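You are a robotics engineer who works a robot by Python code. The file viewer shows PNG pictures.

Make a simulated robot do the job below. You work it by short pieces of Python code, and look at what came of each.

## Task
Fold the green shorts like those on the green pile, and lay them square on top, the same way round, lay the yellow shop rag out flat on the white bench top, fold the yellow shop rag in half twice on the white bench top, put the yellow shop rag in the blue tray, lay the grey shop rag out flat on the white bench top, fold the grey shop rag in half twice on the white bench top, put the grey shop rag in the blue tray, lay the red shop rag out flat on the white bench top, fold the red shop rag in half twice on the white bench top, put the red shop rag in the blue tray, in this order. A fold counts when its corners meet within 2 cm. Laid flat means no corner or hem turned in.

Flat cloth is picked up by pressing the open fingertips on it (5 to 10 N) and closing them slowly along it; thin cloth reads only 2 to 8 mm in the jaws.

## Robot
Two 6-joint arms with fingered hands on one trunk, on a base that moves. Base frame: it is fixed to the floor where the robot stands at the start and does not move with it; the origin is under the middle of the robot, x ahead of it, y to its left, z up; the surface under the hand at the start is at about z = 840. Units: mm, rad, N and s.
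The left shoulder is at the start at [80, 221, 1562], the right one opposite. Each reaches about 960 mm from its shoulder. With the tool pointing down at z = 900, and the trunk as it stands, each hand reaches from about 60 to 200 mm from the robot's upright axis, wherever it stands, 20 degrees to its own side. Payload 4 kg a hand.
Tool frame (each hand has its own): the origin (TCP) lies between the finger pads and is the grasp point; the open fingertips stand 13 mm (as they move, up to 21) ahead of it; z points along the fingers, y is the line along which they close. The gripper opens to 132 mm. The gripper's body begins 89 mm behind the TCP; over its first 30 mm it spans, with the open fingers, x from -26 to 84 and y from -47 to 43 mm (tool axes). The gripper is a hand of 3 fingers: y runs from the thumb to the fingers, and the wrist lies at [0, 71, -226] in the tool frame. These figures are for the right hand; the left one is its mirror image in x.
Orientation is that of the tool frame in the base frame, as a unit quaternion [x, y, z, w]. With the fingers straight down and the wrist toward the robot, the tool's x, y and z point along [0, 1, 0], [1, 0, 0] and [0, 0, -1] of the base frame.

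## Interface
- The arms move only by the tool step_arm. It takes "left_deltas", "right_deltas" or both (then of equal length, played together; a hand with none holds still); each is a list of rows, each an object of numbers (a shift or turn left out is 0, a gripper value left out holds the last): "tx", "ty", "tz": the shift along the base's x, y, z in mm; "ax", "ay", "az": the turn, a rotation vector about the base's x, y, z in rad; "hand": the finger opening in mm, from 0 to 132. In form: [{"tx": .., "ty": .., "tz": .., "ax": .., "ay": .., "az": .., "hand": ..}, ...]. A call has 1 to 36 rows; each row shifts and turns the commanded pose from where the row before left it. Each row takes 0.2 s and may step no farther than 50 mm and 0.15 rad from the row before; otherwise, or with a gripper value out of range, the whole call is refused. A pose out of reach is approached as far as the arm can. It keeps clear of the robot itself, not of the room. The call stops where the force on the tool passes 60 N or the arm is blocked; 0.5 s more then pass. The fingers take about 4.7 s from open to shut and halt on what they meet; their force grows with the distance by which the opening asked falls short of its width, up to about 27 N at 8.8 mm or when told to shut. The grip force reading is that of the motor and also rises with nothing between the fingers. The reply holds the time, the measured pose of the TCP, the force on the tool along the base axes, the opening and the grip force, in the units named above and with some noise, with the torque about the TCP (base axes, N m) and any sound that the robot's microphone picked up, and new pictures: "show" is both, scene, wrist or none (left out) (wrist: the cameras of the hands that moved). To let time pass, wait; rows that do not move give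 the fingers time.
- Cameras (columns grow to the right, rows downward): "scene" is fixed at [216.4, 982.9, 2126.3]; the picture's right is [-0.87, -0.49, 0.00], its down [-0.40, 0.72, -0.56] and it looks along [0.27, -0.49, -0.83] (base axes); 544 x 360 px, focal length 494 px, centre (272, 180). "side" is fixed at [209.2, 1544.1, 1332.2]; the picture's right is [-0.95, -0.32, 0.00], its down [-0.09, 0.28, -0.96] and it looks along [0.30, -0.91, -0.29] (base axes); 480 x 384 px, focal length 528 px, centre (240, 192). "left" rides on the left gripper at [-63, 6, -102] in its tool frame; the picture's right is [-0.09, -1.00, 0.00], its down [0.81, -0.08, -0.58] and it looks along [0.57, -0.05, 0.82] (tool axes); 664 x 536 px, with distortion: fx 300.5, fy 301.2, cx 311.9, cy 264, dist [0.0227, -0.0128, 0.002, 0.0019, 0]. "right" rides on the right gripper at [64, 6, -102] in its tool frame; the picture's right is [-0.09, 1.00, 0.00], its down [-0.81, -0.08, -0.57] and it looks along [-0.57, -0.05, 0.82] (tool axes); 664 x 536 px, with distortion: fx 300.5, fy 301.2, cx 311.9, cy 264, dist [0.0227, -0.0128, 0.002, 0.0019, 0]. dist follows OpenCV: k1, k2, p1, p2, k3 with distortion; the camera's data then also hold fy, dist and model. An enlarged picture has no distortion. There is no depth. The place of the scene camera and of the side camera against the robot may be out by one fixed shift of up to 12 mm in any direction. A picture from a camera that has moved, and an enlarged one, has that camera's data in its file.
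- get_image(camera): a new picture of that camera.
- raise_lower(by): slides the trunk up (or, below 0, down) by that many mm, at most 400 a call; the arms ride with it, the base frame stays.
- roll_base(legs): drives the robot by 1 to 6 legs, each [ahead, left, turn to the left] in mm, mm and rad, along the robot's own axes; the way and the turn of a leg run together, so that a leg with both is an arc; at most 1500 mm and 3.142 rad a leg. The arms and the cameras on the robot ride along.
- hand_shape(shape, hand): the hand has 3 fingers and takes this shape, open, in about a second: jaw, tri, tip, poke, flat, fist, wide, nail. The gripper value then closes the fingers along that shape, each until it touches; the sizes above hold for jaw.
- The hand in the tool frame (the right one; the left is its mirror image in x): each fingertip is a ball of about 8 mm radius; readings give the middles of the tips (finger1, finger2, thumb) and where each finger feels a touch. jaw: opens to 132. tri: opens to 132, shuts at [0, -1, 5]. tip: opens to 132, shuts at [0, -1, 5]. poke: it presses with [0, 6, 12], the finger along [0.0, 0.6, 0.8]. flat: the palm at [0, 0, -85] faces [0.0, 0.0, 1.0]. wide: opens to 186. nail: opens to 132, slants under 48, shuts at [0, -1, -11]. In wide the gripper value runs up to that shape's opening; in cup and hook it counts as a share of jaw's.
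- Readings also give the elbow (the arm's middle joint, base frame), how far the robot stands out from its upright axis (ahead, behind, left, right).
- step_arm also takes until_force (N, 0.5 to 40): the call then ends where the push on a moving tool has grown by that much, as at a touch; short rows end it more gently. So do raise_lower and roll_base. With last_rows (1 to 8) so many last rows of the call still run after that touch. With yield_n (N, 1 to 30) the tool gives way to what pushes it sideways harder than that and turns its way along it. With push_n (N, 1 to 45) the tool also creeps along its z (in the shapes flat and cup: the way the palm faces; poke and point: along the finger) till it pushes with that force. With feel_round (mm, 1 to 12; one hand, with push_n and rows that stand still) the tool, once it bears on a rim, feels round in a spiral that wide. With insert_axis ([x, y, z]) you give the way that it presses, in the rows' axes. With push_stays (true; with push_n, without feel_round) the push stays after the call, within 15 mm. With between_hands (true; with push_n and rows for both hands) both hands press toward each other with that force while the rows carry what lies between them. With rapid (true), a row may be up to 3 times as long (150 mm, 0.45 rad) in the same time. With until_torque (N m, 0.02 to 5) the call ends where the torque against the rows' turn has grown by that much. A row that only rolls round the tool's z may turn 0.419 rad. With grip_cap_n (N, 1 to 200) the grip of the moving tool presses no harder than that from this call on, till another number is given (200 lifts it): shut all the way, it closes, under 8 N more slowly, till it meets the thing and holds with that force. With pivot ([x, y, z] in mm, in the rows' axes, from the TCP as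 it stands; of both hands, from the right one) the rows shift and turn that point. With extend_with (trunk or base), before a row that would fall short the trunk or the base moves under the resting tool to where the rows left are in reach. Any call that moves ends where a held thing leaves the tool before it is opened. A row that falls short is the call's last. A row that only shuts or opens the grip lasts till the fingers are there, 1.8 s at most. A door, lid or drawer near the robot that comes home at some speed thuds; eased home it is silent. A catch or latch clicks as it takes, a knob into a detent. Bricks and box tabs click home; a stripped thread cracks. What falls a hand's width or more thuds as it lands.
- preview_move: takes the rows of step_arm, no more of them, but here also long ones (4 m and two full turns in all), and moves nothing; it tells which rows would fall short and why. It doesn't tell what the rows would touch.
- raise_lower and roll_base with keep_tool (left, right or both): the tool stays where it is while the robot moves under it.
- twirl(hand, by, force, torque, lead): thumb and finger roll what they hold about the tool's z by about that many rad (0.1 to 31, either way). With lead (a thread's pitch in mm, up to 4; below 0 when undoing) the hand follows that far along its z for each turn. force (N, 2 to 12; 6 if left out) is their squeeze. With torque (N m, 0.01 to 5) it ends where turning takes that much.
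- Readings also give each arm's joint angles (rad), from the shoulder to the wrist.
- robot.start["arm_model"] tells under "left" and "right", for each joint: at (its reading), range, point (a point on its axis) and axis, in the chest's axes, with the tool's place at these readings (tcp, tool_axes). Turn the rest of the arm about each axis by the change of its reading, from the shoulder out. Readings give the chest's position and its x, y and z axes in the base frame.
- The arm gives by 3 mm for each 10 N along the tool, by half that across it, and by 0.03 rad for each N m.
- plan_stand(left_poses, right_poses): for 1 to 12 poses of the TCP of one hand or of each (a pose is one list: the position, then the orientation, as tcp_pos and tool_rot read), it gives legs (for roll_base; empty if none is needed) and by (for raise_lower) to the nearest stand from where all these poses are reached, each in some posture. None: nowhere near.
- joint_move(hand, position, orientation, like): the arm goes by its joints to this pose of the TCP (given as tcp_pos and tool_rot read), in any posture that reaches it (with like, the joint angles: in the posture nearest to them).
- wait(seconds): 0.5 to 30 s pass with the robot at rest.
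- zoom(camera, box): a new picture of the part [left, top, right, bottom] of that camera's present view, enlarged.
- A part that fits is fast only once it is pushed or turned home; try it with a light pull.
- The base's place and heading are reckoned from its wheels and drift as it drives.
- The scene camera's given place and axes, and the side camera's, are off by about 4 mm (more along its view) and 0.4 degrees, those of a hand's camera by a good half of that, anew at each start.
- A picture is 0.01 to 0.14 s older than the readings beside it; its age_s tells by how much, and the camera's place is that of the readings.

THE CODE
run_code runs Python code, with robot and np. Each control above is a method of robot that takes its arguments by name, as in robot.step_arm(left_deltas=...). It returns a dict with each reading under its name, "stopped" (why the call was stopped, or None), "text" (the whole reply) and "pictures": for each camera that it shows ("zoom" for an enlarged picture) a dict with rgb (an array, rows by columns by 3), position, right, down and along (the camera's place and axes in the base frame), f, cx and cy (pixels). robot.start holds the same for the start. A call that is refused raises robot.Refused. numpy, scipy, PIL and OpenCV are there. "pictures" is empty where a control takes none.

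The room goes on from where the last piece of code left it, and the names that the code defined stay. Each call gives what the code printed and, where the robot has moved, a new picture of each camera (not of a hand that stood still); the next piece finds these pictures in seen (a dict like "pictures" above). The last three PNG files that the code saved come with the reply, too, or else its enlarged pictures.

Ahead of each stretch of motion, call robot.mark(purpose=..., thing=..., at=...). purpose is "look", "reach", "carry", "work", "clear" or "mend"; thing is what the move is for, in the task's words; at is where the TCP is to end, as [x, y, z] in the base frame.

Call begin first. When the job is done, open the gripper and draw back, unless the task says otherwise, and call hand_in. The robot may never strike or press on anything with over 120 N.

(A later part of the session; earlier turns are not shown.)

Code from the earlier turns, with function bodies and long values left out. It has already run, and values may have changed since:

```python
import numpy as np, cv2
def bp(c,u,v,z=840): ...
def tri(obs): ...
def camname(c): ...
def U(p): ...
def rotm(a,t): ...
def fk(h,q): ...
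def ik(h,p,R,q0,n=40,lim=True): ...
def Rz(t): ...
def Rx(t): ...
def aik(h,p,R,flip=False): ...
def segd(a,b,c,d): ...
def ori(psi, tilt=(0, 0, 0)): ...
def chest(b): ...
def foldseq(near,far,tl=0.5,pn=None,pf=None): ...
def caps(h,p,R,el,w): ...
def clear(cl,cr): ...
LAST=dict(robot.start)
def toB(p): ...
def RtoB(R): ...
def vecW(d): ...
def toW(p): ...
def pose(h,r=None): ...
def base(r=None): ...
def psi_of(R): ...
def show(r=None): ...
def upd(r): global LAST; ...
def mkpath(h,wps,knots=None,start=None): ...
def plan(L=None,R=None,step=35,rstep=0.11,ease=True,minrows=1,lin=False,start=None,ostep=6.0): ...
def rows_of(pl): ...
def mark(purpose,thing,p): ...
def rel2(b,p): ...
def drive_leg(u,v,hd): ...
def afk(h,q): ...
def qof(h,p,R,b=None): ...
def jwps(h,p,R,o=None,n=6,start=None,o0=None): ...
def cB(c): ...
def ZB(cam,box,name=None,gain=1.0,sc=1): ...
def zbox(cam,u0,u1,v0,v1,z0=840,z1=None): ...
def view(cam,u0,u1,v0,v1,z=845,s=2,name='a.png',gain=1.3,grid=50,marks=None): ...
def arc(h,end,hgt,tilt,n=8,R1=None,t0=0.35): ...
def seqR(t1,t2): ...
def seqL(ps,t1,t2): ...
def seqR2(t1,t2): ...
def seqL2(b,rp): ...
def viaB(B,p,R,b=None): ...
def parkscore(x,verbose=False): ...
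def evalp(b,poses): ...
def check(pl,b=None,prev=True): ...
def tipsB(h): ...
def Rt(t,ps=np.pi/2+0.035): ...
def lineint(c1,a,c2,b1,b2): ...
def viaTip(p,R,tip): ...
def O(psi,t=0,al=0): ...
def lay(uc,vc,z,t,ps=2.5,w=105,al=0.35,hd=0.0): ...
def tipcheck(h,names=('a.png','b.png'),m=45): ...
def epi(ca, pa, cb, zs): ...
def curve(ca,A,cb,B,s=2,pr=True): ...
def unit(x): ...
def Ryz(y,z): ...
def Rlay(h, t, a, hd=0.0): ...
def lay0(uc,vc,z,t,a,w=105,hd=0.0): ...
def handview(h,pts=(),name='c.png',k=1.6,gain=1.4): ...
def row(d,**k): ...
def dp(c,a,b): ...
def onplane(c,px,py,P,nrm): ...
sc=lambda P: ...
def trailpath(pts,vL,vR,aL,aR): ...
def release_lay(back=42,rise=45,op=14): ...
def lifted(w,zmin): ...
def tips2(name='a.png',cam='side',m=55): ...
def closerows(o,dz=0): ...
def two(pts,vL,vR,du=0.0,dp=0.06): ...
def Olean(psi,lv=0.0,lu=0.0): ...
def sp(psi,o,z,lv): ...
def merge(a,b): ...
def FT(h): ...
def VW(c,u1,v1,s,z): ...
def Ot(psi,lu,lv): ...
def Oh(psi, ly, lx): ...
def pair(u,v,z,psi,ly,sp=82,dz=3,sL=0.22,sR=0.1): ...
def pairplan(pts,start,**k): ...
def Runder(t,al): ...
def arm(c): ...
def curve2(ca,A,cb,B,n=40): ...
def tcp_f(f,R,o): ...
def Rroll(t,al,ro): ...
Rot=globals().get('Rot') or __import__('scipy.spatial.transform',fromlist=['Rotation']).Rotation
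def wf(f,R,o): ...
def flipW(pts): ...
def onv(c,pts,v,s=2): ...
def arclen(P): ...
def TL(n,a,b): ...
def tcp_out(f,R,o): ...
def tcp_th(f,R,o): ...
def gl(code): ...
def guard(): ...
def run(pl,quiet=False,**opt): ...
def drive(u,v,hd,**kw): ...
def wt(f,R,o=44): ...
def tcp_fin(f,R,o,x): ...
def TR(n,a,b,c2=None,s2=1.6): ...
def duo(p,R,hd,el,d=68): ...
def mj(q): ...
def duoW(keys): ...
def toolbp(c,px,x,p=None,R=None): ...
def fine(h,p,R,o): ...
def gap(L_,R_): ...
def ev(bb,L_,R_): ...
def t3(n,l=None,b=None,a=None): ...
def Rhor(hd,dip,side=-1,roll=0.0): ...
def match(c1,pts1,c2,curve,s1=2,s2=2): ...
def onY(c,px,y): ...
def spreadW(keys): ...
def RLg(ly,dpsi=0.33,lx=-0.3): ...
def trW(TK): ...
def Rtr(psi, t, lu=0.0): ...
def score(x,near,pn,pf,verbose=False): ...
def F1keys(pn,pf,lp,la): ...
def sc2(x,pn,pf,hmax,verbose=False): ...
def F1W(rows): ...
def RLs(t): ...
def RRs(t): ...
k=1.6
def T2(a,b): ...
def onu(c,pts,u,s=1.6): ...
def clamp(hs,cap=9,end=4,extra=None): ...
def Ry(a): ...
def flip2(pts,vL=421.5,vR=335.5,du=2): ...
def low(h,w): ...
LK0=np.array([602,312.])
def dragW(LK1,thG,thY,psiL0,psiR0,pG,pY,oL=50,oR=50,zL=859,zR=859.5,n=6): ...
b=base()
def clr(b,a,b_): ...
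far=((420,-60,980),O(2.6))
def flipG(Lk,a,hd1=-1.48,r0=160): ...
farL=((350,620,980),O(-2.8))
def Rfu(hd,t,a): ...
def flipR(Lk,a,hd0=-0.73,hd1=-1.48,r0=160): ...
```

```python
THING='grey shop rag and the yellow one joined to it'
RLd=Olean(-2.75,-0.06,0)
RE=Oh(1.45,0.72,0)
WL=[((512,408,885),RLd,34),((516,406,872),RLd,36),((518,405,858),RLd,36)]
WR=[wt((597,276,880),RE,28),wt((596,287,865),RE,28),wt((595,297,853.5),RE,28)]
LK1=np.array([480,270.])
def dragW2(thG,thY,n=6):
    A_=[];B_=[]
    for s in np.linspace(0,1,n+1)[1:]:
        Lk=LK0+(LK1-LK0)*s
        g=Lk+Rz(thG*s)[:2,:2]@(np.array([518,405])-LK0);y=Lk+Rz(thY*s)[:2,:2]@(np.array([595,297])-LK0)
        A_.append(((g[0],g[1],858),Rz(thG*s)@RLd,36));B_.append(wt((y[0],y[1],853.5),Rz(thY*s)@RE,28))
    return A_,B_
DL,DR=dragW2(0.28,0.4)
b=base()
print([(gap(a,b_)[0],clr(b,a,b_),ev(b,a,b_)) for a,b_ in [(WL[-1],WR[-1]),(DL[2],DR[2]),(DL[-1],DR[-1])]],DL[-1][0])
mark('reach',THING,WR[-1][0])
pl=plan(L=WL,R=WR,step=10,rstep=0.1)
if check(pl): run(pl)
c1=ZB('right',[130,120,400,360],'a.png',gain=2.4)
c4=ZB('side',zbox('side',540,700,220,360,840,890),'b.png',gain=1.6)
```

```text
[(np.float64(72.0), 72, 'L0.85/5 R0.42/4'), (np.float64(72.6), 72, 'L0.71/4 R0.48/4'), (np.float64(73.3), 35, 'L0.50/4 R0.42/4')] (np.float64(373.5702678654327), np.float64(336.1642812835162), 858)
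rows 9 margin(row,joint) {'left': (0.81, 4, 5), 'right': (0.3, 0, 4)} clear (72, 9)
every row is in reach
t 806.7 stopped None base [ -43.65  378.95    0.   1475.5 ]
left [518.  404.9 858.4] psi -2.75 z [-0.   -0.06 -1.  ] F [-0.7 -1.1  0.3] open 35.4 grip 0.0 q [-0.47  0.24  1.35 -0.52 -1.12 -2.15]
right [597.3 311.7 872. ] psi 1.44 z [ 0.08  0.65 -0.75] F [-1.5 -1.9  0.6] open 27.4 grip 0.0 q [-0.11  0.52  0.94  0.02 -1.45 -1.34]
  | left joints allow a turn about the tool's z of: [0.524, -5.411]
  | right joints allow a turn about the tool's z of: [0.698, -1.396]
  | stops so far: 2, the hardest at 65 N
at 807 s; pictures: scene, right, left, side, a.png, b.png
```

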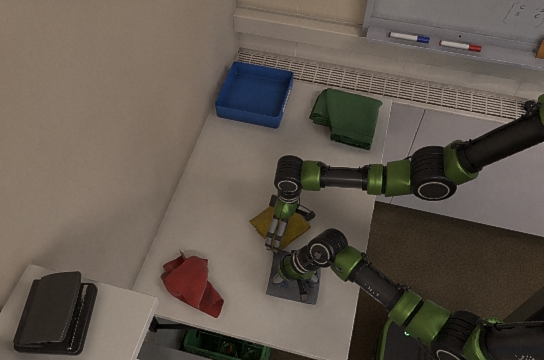

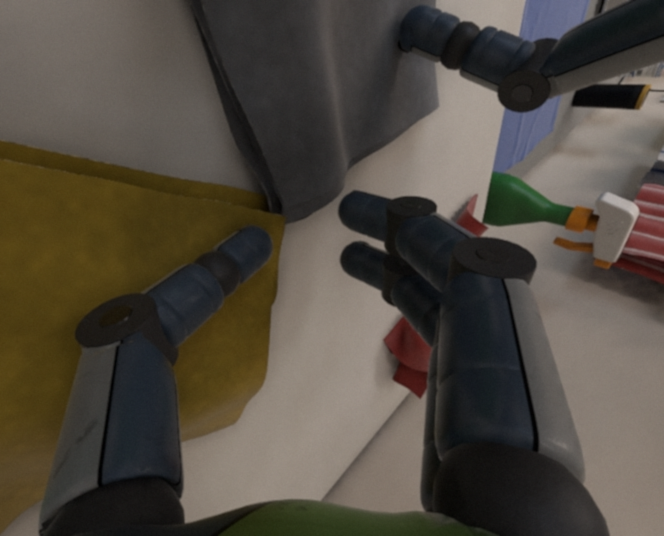

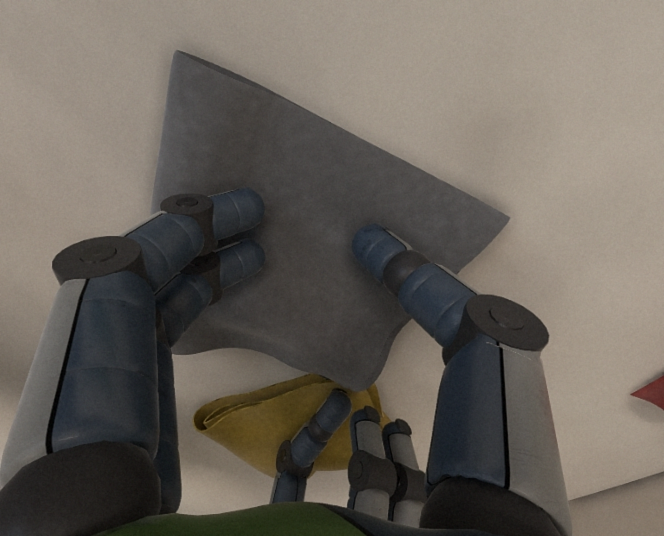

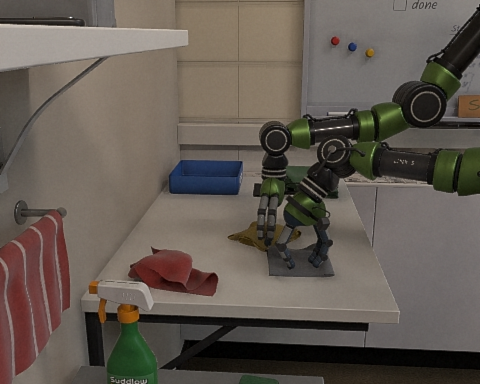

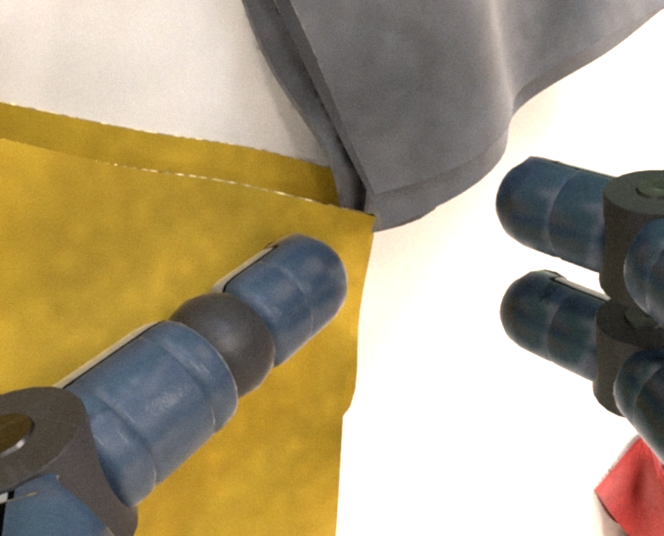

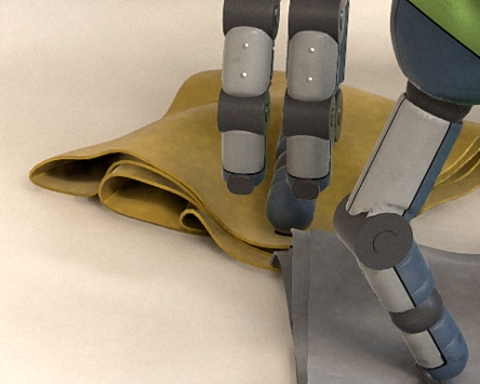

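```python
pG=np.array([548,402.])
WL=[((519,405,868),RLd,36),((545,402,870),RLd,36),((548,402,864),RLd,36),((548,402,856.3),RLd,36)]
WR=[wt((595,297,z),RE,28) for z in(853,852.5,852,851)]
pl=plan(L=WL,R=WR,step=10)
run(pl)
def dragW2(thG,thY,n=6,zL=856.3,zR=851):
    A_=[];B_=[]
    for s in np.linspace(0,1,n+1)[1:]:
        Lk=LK0+(LK1-LK0)*s
        g=Lk+Rz(thG*s)[:2,:2]@(pG-LK0);y=Lk+Rz(thY*s)[:2,:2]@(np.array([595,297])-LK0)
        A_.append(((g[0],g[1],zL),Rz(thG*s)@RLd,36));B_.append(wt((y[0],y[1],zR),Rz(thY*s)@RE,28))
    return A_,B_
DL,DR=dragW2(0.28,0.4)
print(gap(DL[-1],DR[-1]),DL[-1][0])
pl=plan(L=DL,R=DR,step=14)
ok=check(pl)
FL=LAST.get('left_force') if isinstance(LAST,dict) else None
print([k_ for k_ in LAST.keys()][:40])
```

```text
t 809.4 stopped None base [ -44.37  378.93    0.   1475.6 ]
left [548.7 401.9 858.4] psi -2.75 z [ 0.01 -0.06 -1.  ] F [ 0.  -0.2  4.2] open 36.3 grip 0.1 q [-0.44  0.32  1.23 -0.52 -1.08 -2.15]
right [596.6 311.3 870.2] psi 1.45 z [ 0.08  0.65 -0.75] F [-0.5 -1.6  3.7] open 27.6 grip 0.0 q [-0.1   0.52  0.92  0.02 -1.44 -1.35]
  | left joints allow a turn about the tool's z of: [0.524, -1.745]
  | right joints allow a turn about the tool's z of: [0.698, -1.396]
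  | stops so far: 2, the hardest at 65 N
(np.float64(58.6), 54, 12) (np.float64(403.2309979604481), np.float64(341.57178442550725), 856.3)
rows 14 margin(row,joint) {'left': (0.55, 14, 4), 'right': (0.4, 0, 4)} clear (46, 14)
every row is in reach
['stopped', 'text', 'time', 'left_tcp_pos', 'left_tool_rot', 'left_wrist_force', 'left_torque', 'left_opening', 'left_gripper_force', 'left_shape', 'left_fingertips', 'left_joint angles', 'left_elbow', 'right_tcp_pos', 'right_tool_rot', 'right_wrist_force', 'right_torque', 'right_opening', 'right_gripper_force', 'right_shape', 'right_fingertips', 'right_joint angles', 'right_elbow', "left joints allow a turn about the tool's z of", "right joints allow a turn about the tool's z of", 'trunk travel left (down, up)', 'robot x, y, heading', 'stands out', 'chest position', 'chest axes', 'stops so far', 'pictures', 'bad']
at 809 s; pictures: scene, left, side
```

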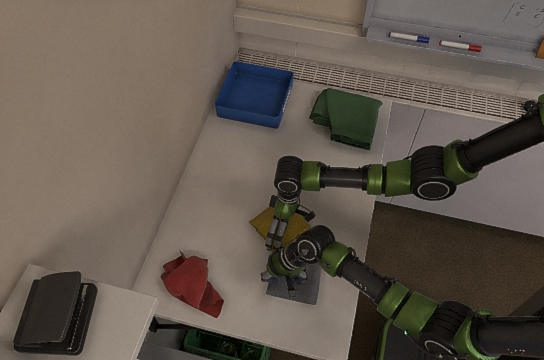

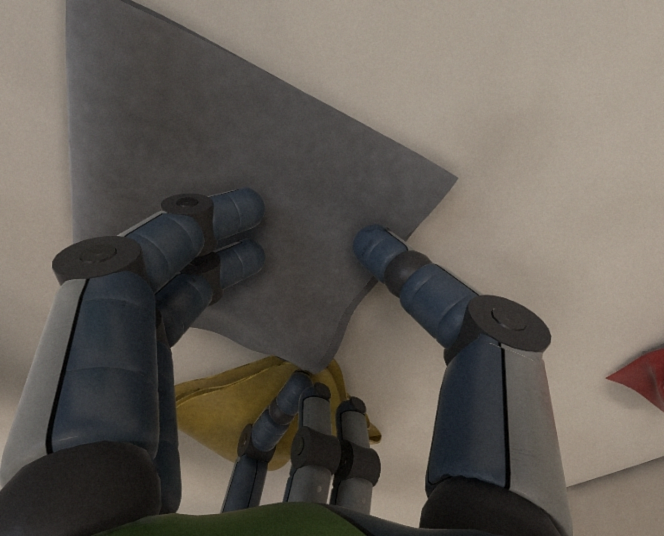

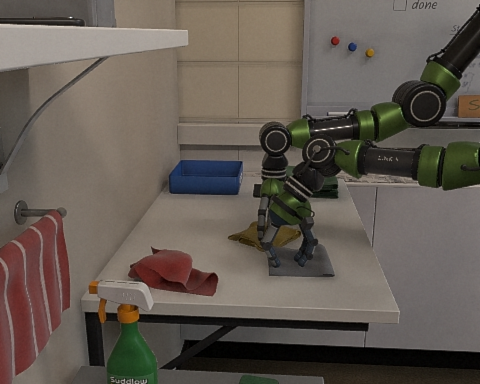

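```python
DL,DR=dragW2(0.28,0.4,zL=pose('left')[0][2]-0.3,zR=tipsB('right')[2][2]-0.8)
mark('carry',THING,DL[-1][0])
pl=plan(L=DL,R=DR,step=14)
if check(pl): run(pl)
c1=handview('right',name='a.png',gain=1.8)
c2=handview('left',name='b.png',gain=1.8)
c4=ZB('scene',zbox('scene',290,640,70,420,840,880),'c.png',gain=1.7)
```

```text
rows 14 margin(row,joint) {'left': (0.55, 14, 4), 'right': (0.4, 0, 4)} clear (46, 14)
every row is in reach
t 812.7 stopped None base [ -45.2   378.94    0.   1475.6 ]
left [404.  342.  858.2] psi -2.47 z [ 0.02 -0.06 -1.  ] F [ 1.4 -0.5  5.5] open 36.6 grip 0.1 q [-0.75  0.12  1.5  -0.66 -1.47 -1.68]
right [475.6 267.7 871. ] psi 1.86 z [-0.18  0.63 -0.75] F [ 0.7 -0.5  4.6] open 27.8 grip 0.0 q [-0.04  0.23  1.36  0.02 -1.58 -1.82]
  | left joints allow a turn about the tool's z of: [1.047, -1.047]
  | right joints allow a turn about the tool's z of: [0.873, -1.047]
  | stops so far: 2, the hardest at 65 N
at 813 s; pictures: scene, right, left, side, a.png, b.png, c.png
```

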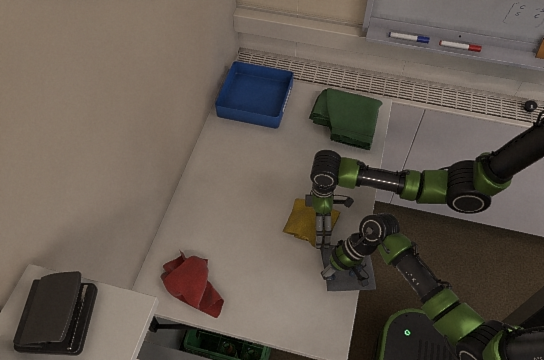

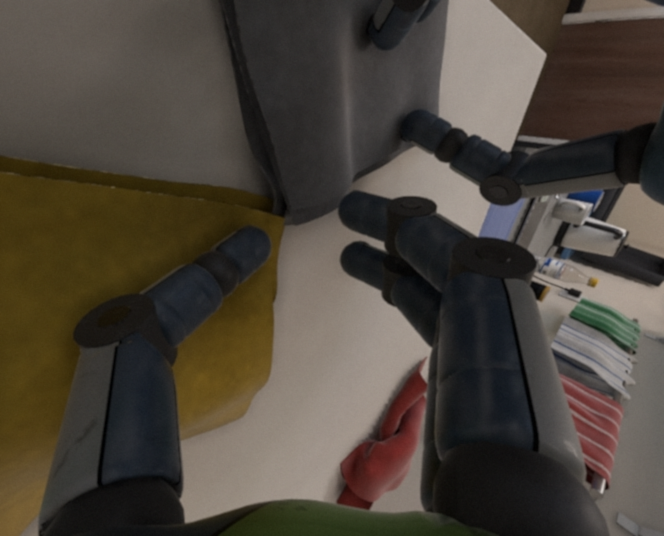

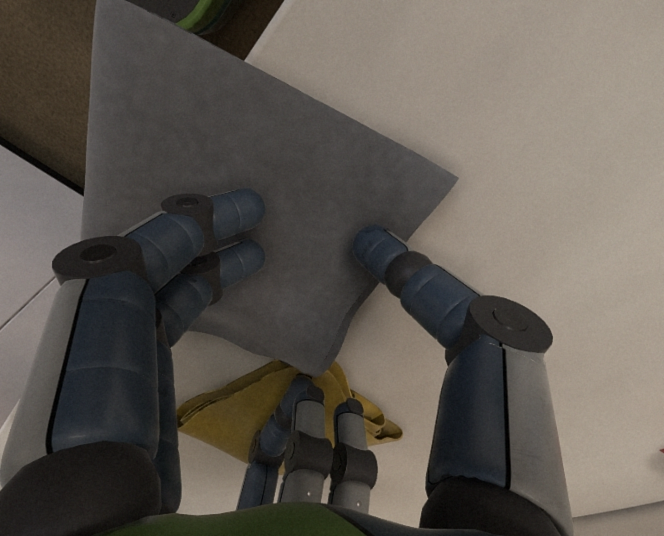

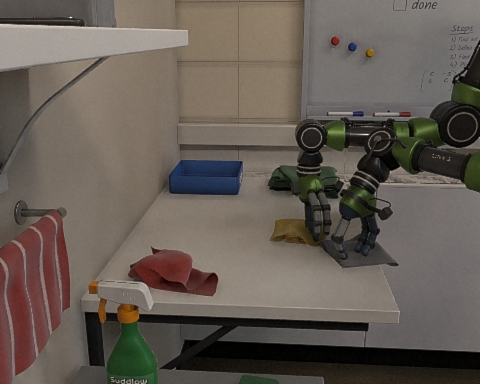

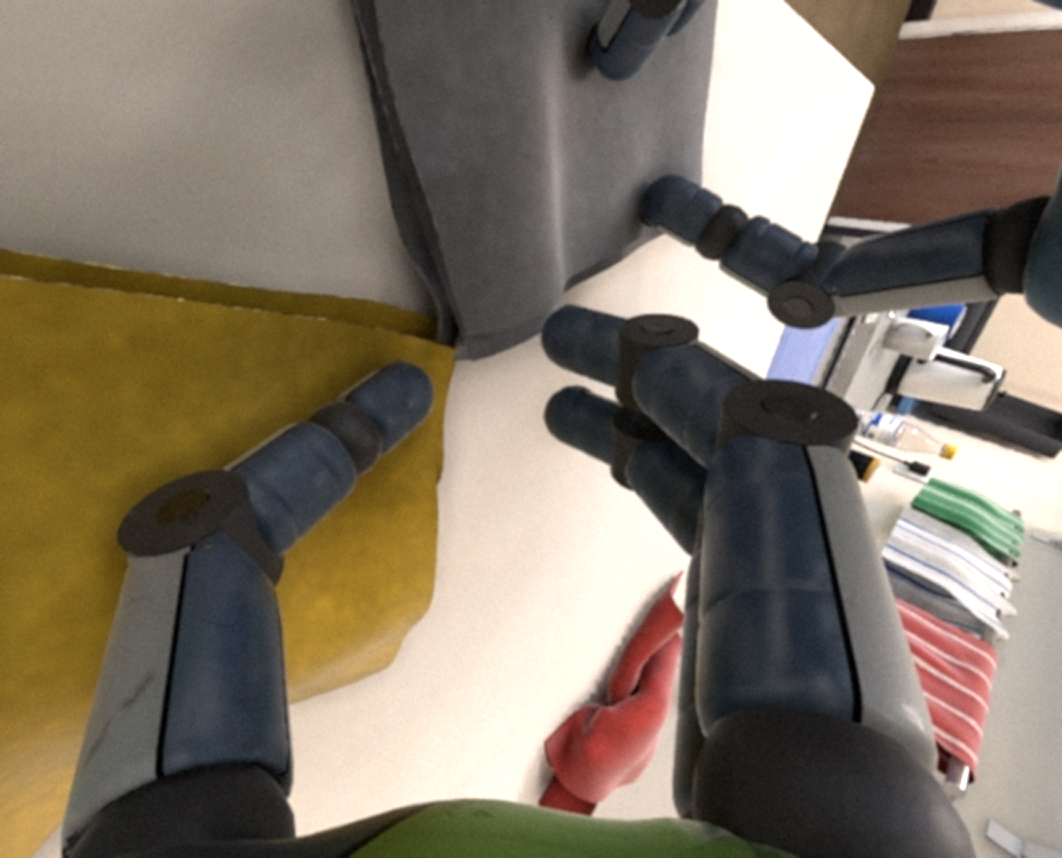

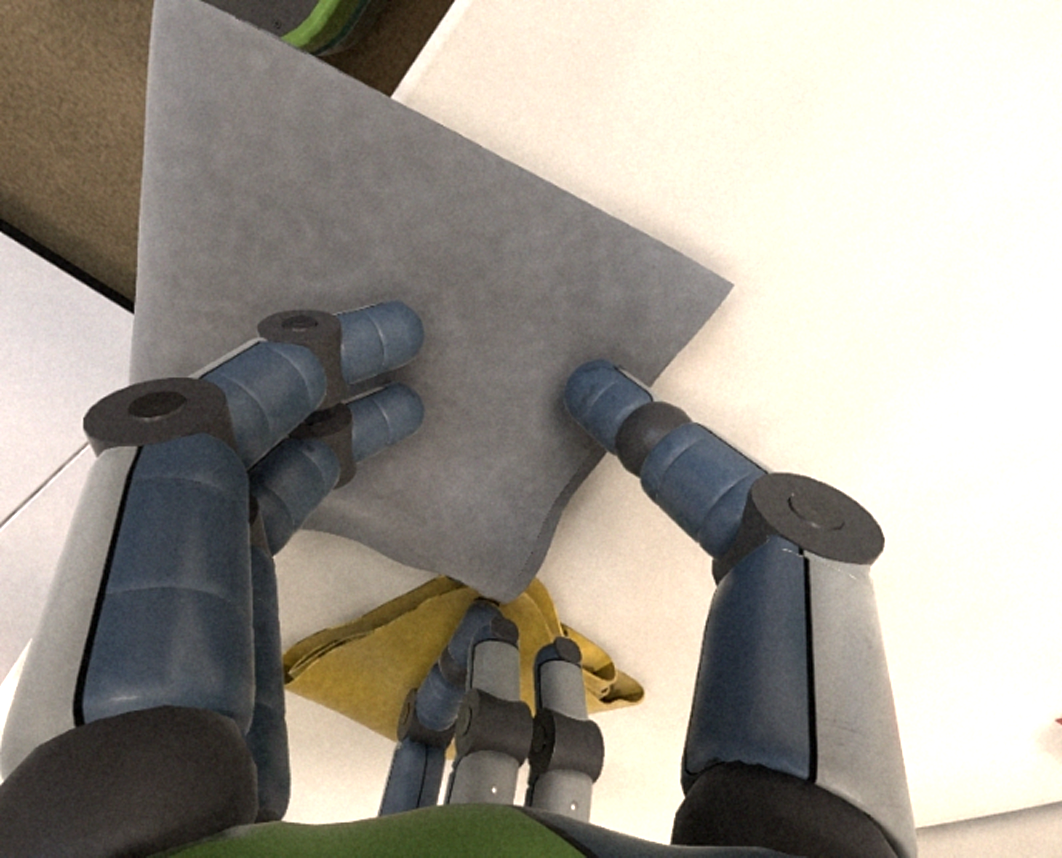

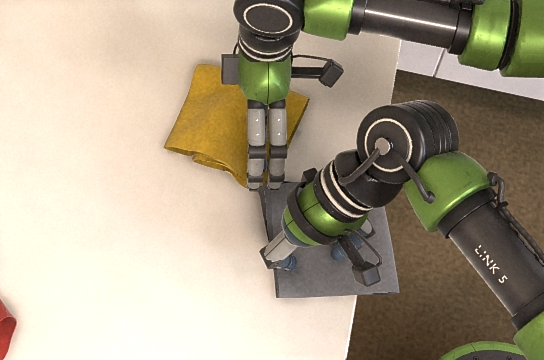

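```python
c4a=arm(c4)
print('corner',bp(c4a,399,292,846),'edge x',bp(c4a,357,296,841),'farL',bp(c4a,276,297,846),'left cam',bp(c2,390/k,97/k,841),bp(c2,135/k,312/k,841),bp(c2,733/k,287/k,846),bp(c2,152/k,0,846))
print('yellow',bp(c4a,310,98,848),bp(c4a,199,66,850),bp(c4a,164,148,848))
RG_=Rfu(-0.45,1.05,-0.2)
pL,RL_=pose('left');pR,RR_=pose('right')
WL=[(pL+[0,3,22],RL_,36),((405,420,925),Olean(-2.6,-0.1,0.05),32),((410,520,950),Olean(-2.75,-0.1,0.1),30),((415,570,960),Olean(-2.8,-0.1,0.1),30),((415,575,960),Olean(-2.8,-0.1,0.1),30)]
WR=[(pR+[0,-4,18],RR_,28),((420,250,915),Olean(2.3,0.25,0.25),32),((330,280,905),Olean(2.7,0.0,0.7),36),((283,330,868),Rfu(-0.45,1.0,-0.2),38),wf((280,356,826),RG_,38)]
mark('reach',THING,WR[-1][0])
pl=plan(L=WL,R=WR,step=25,rstep=0.13)
if check(pl): run(pl)
c1=handview('right',name='a.png',gain=1.8)
c2=ZB('side',zbox('side',260,600,100,400,800,900),'b.png',gain=1.5)
c4=ZB('scene',zbox('scene',260,620,70,420,840,880),'c.png',gain=1.7)
```

```text
corner [307.9 357.9 846. ] edge x [350.6 371.5 841. ] farL [435.  396.3 846. ] left cam [345.4 370.7 841. ] [324.4 285.5 841. ] [426.2 397.1 846. ] [307.2 354.4 846. ]
yellow [442.8 145.9 848. ] [579.3 136.4 850. ] [593.9 252.9 848. ]
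rows 19 margin(row,joint) {'left': (0.34, 18, 5), 'right': (0.21, 19, 4)} clear (47, 0)
every row is in reach
t 817.6 stopped None base [ -46.09  379.89    0.   1475.5 ]
left [414.1 574.  957. ] psi -2.8 z [ 0.09 -0.1  -0.99] F [ 0.1 -1.7 -0.4] open 31.1 grip 0.1 q [-0.1  -0.21  2.11 -0.22 -1.18 -2.66]
right [287.2 351.3 850.5] psi 2.68 z [ 0.85 -0.19 -0.49] F [-0.4  1.8  1.5] open 36.8 grip 0.0 q [-1.45 -0.17  1.23 -1.65 -1.82 -0.98]
  | left joints allow a turn about the tool's z of: [0.175, -1.396]
  | right joints allow a turn about the tool's z of: [0.524, -1.745]
  | stops so far: 2, the hardest at 65 N
at 818 s; pictures: scene, right, left, side, a.png, b.png, c.png
```

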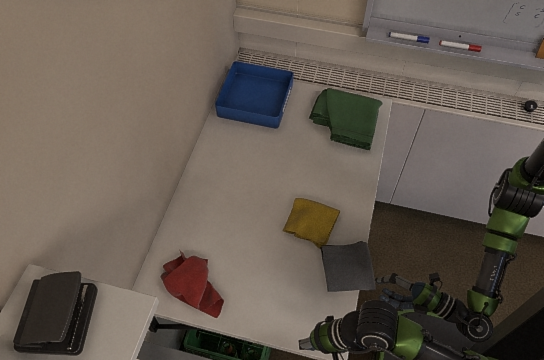

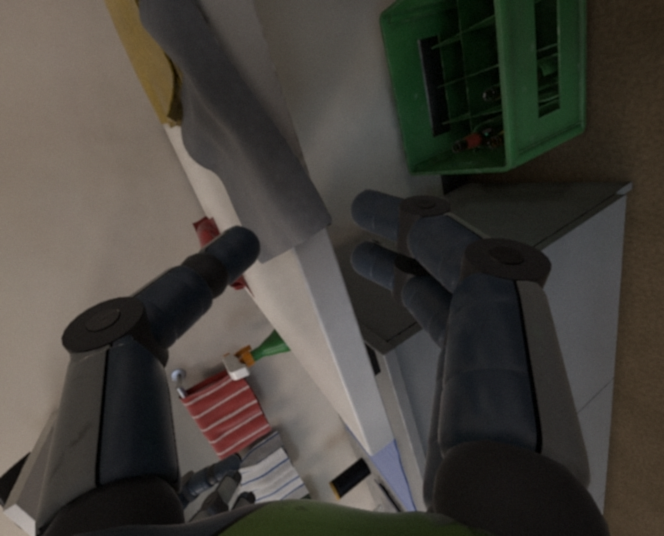

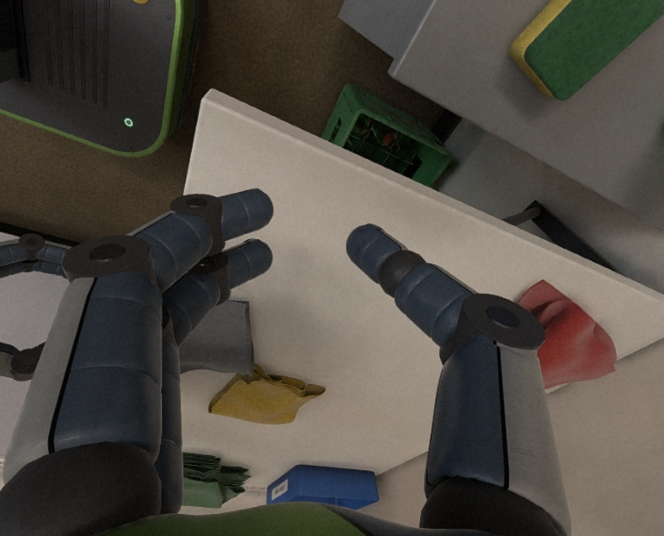

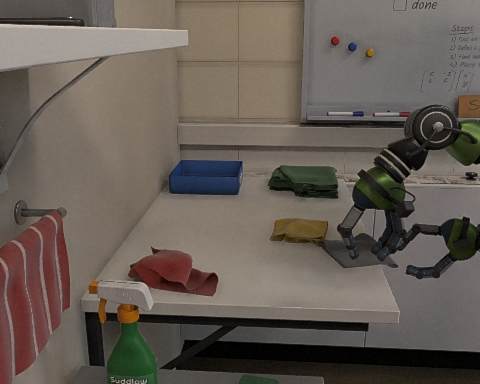

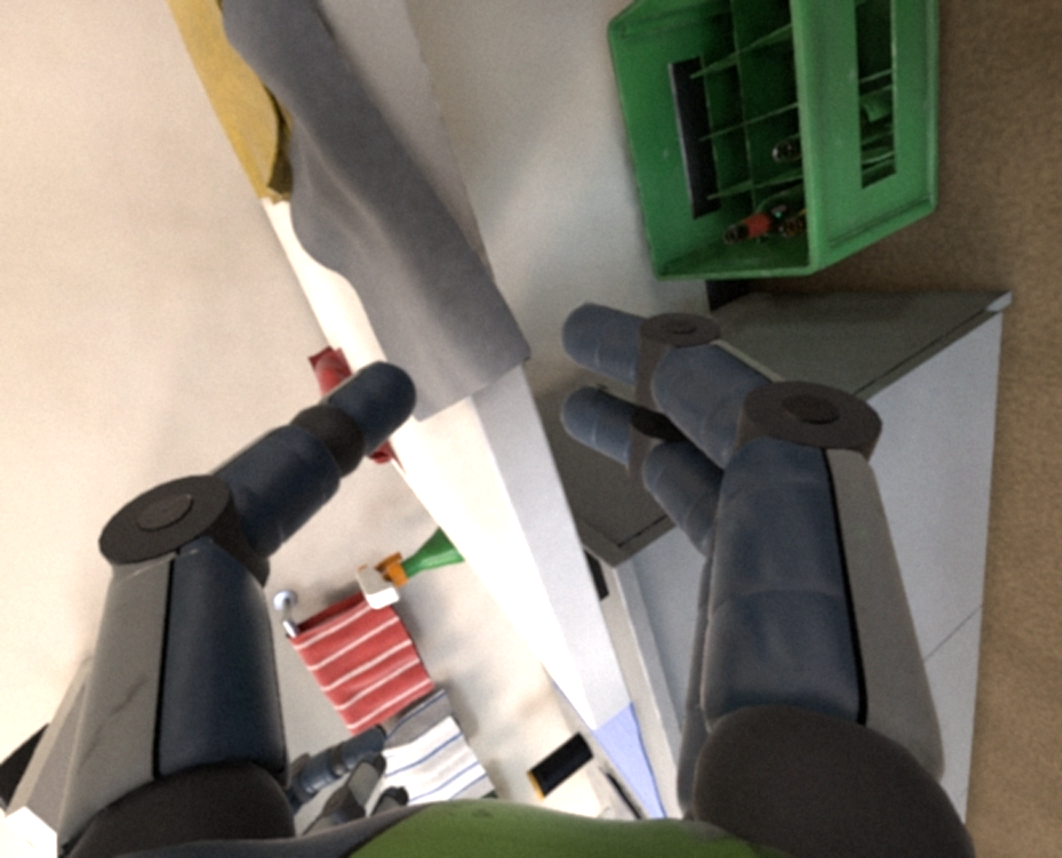

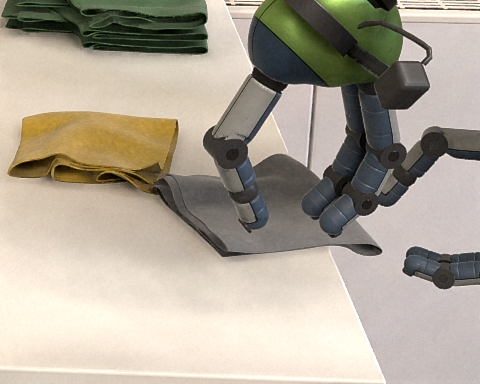

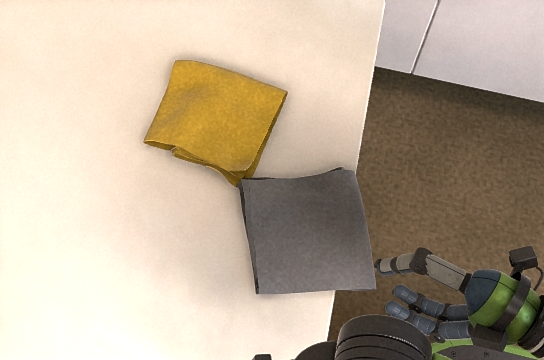

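```python
cs=ZB('side',zbox('side',445,515,230,300,840,880),'a.png',gain=1.7)
cl=ZB('left',[215,345,295,405],'b.png',gain=2.2)
c5=ZB('scene',zbox('scene',440,520,220,305,840,870),'c.png',gain=1.9)
c4a=arm(c4)
print('corner',tri([(c1,529/k,357/k),(c4a,376,289)]))
```

```text
corner (array([307.2, 352.3, 830.3]), [0.9, 0.9])
at 818 s; pictures: a.png, b.png, c.png
```

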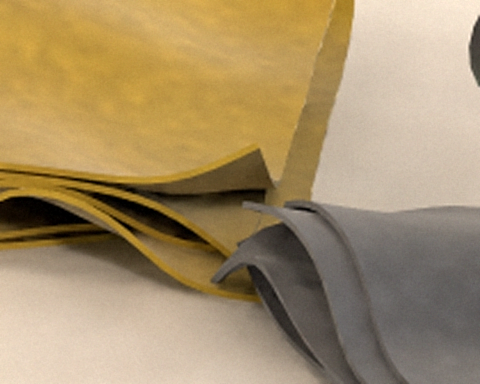

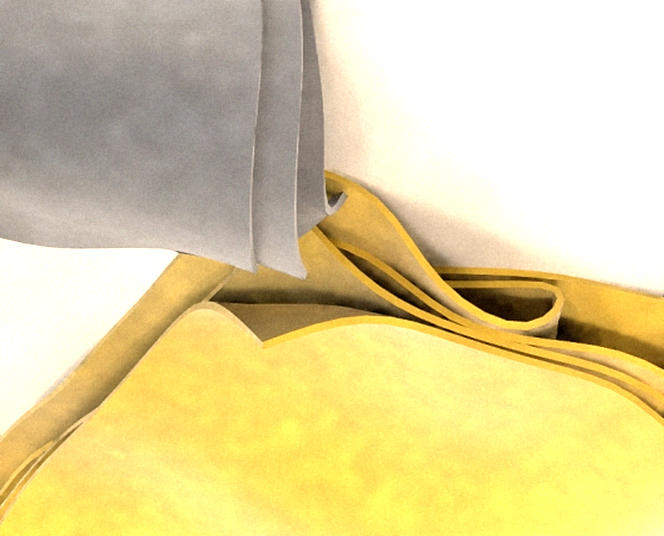

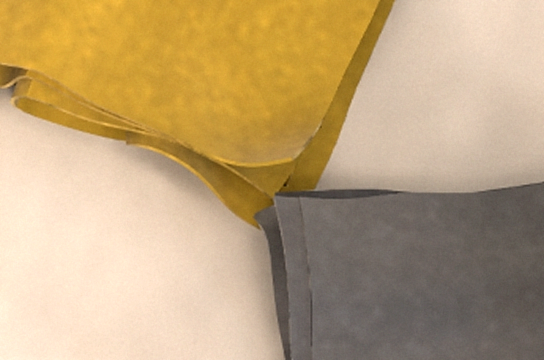

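```python
Tt,e_=tri([(arm(cs),259,148),(cl,263,346)]);print('T',Tt,e_,'link',tri([(arm(cs),216,280),(cl,346,194)]),'Q',tri([(arm(cs),244,204),(cl,304,277)]),'D',tri([(arm(cs),287,203),(cl,255,271)]))
print('left only',bp(cl,263,346,866),bp(cl,346,194,845))
RLp=Oh(-2.75,0.22,-0.1)
dg=np.array([np.cos(2.05),np.sin(2.05),0])
Tf=np.array([Tt[0],Tt[1],0])+dg*1
WL=[((440,450,950),Oh(-2.75,0.1,-0.1),30),((455,300,925),RLp,30),wt(Tf-dg*9+[0,0,885],RLp,30),wt(Tf-dg*7+[0,0,872],RLp,30)]
print(ev(base(),WL[-1],(*pose('right'),0)),tipsB('right').round(1))
```

```text
T [470.7 253.9 859.3] [2.0, 2.0] link (array([478. , 269.2, 839.9]), [2.6, 2.6]) Q (array([473.6, 264.5, 852.6]), [2.4, 2.4]) D (array([465.9, 263. , 852.4]), [2.5, 2.5])
left only [466.1 271.8 866. ] [473.6 283.  845. ]
L0.71/4 R0.21/4 [[276.8 344.5 822.4]
 [284.  367.7 826.1]
 [303.3 344.6 872.6]]
at 818 s; pictures: none, as the robot has not moved
```

```python
Tf=np.array([471.5,260,0])
WL=[((440,450,950),Oh(-2.75,0.1,-0.1),30),((455,310,925),RLp,30),wt(Tf-dg*10+[0,0,895],RLp,30),wt(Tf-dg*9+[0,0,882],RLp,30)]
WR=[wf((292,353,814),RG_,40),wf((315,346,816),RG_,40),wf((330,339,825),RG_,34),wf((331,339,835),RG_,24)]
mark('reach',THING,WR[-1][0])
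pl=plan(L=WL,R=WR,step=25,rstep=0.12)
if check(pl): run(pl)
c1=handview('right',name='a.png',gain=1.8)
cl=ZB('left',[230,150,450,330],'b.png',gain=2.0)
cs=ZB('side',zbox('side',290,520,230,360,810,890),'c.png',gain=1.6)
print(tipsB('left')[2])
```

```text
rows 18 margin(row,joint) {'left': (0.34, 0, 5), 'right': (0.21, 1, 4)} clear (107, 18)
every row is in reach
t 822.4 stopped None base [ -45.08  378.6     0.   1475.5 ]
left [454.4 244.5 891.4] psi -2.76 z [-0.16 -0.18 -0.97] F [-0.1  0.1 -0.9] open 31.1 grip 0.0 q [-0.72  0.39  1.25 -0.39 -1.34 -1.97]
right [336.  334.6 855.3] psi 2.7 z [ 0.85 -0.19 -0.49] F [0.  2.6 1.2] open 23.9 grip 0.0 q [-1.25 -0.2   1.27 -1.75 -1.63 -0.98]
  | left joints allow a turn about the tool's z of: [0.873, -1.745]
  | right joints allow a turn about the tool's z of: [4.189, -1.571]
  | stops so far: 2, the hardest at 65 N
[475.39864541 252.85420112 882.59455356]
at 822 s; pictures: scene, right, left, side, a.png, b.png, c.png
```

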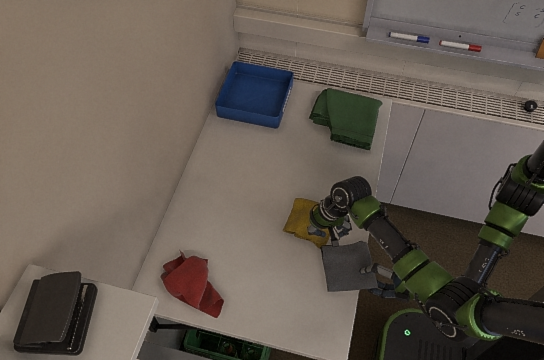

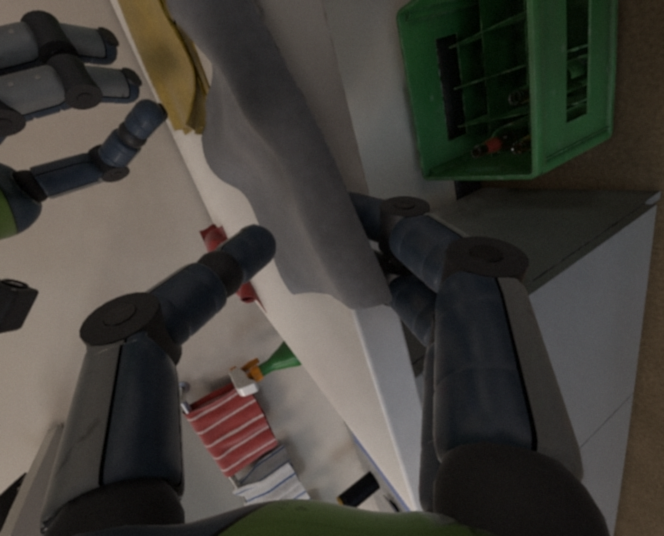

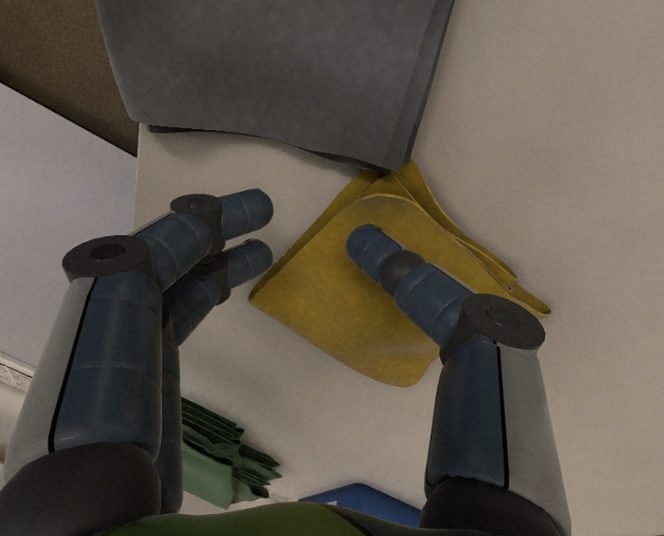

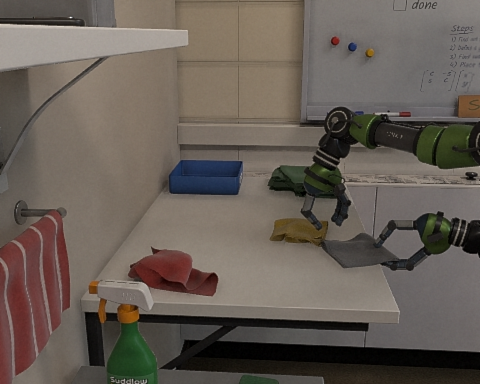

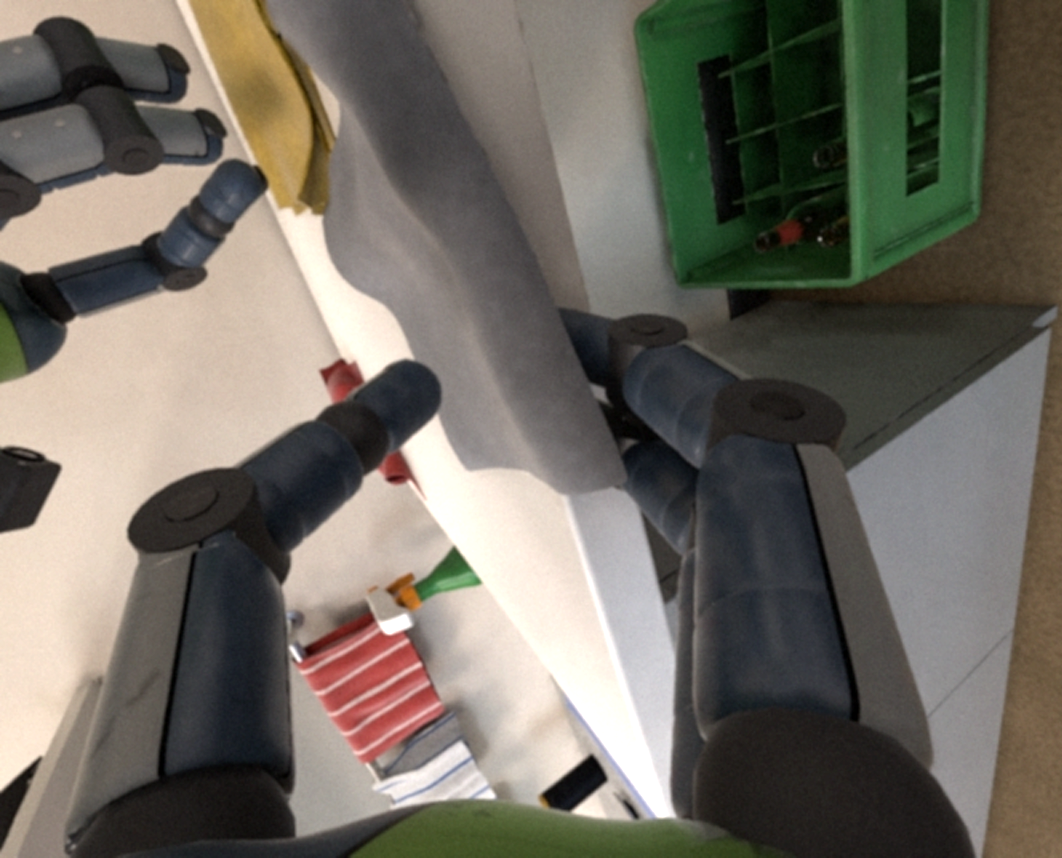

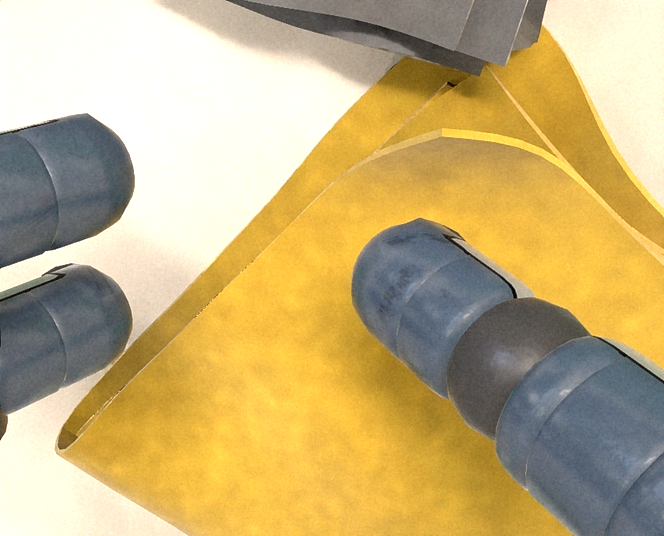

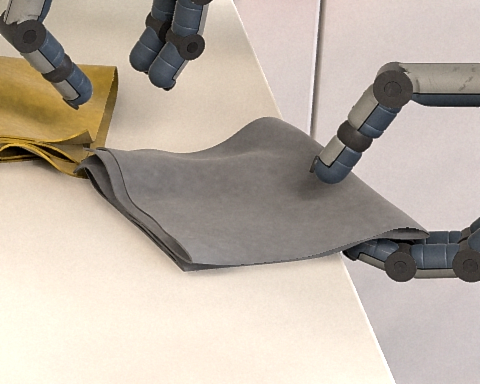

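```python
Tt,e_=tri([(cl,442,132),(c1,282/k,208/k)]);print('T',Tt,e_,tri([(cl,442,132),(arm(cs),88,130)]))
print('link',bp(cl,535,42,845),'m2',bp(cl,490,68,850),'Qp',bp(cl,478,76,848),'Q',bp(cl,506,66,856),'D',bp(cl,456,50,857))
print([bp(cl,442,132,z) for z in(860,864,868)])
```

```text
T [465.7 267.5 872.8] [2.2, 2.2] (array([470. , 265.7, 865.4]), [2.7, 2.7])
link [474.9 277.5 845. ] m2 [470.7 272.4 850. ] Qp [470.4 269.7 848. ] Q [471.  275.9 856. ] D [463.6 274.4 857. ]
[array([468.5, 264.3, 860. ]), array([467.6, 266. , 864. ]), array([466.7, 267.8, 868. ])]
at 822 s; pictures: none, as the robot has not moved
```

```python
mark('mend','yellow shop rag',wt((467,269,853),RLp,30)[0])
WL=[wt((471,260,874),RLp,30),wt((468.5,266,864),RLp,30),wt((467.5,269,852.5),RLp,30)]
pl=plan(L=WL,step=7)
run(pl,quiet=True)
mark('reach',THING,pose('right')[0]+[-4,2,-8])
r=clamp(['right'],9,6,{'right':[0,0,1]});show()
c1=handview('right',name='a.png',gain=1.8)
cl=ZB('left',[230,150,450,330],'b.png',gain=2.0)
mark('clear','yellow shop rag',(470,440,965))
pL,RL_=pose('left')
WL=[(pL+[0,0,25],RL_,30),((480,330,945),Oh(-2.75,0.1,-0.1),30),((490,470,965),Olean(-2.75,-0.15,0.1),30)]
pl=plan(L=WL,step=30)
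if check(pl): run(pl,quiet=True)
cs=ZB('side',zbox('side',445,515,230,300,840,880),'c.png',gain=1.7)
```

```text
t 825.8 stopped None base [ -45.35  378.77    0.   1475.5 ]
left [446.  260.8 862.4] psi -2.76 z [-0.16 -0.17 -0.97] F [0.4 0.5 1.1] open 29.0 grip 0.1 q [-0.7   0.34  1.23 -0.4  -1.28 -1.95]
right [331.9 336.4 848.2] psi 2.7 z [ 0.85 -0.19 -0.49] F [0.3 2.4 1.9] open 8.5 grip 8.8 q [-1.27 -0.18  1.24 -1.74 -1.65 -0.96]
  | right joints allow a turn about the tool's z of: [4.189, -1.571]
  | stops so far: 2, the hardest at 65 N
rows 11 margin(row,joint) {'left': (0.6, 5, 4)} clear (91, 0)
every row is in reach
at 828 s; pictures: scene, right, left, side, a.png, b.png, c.png
```

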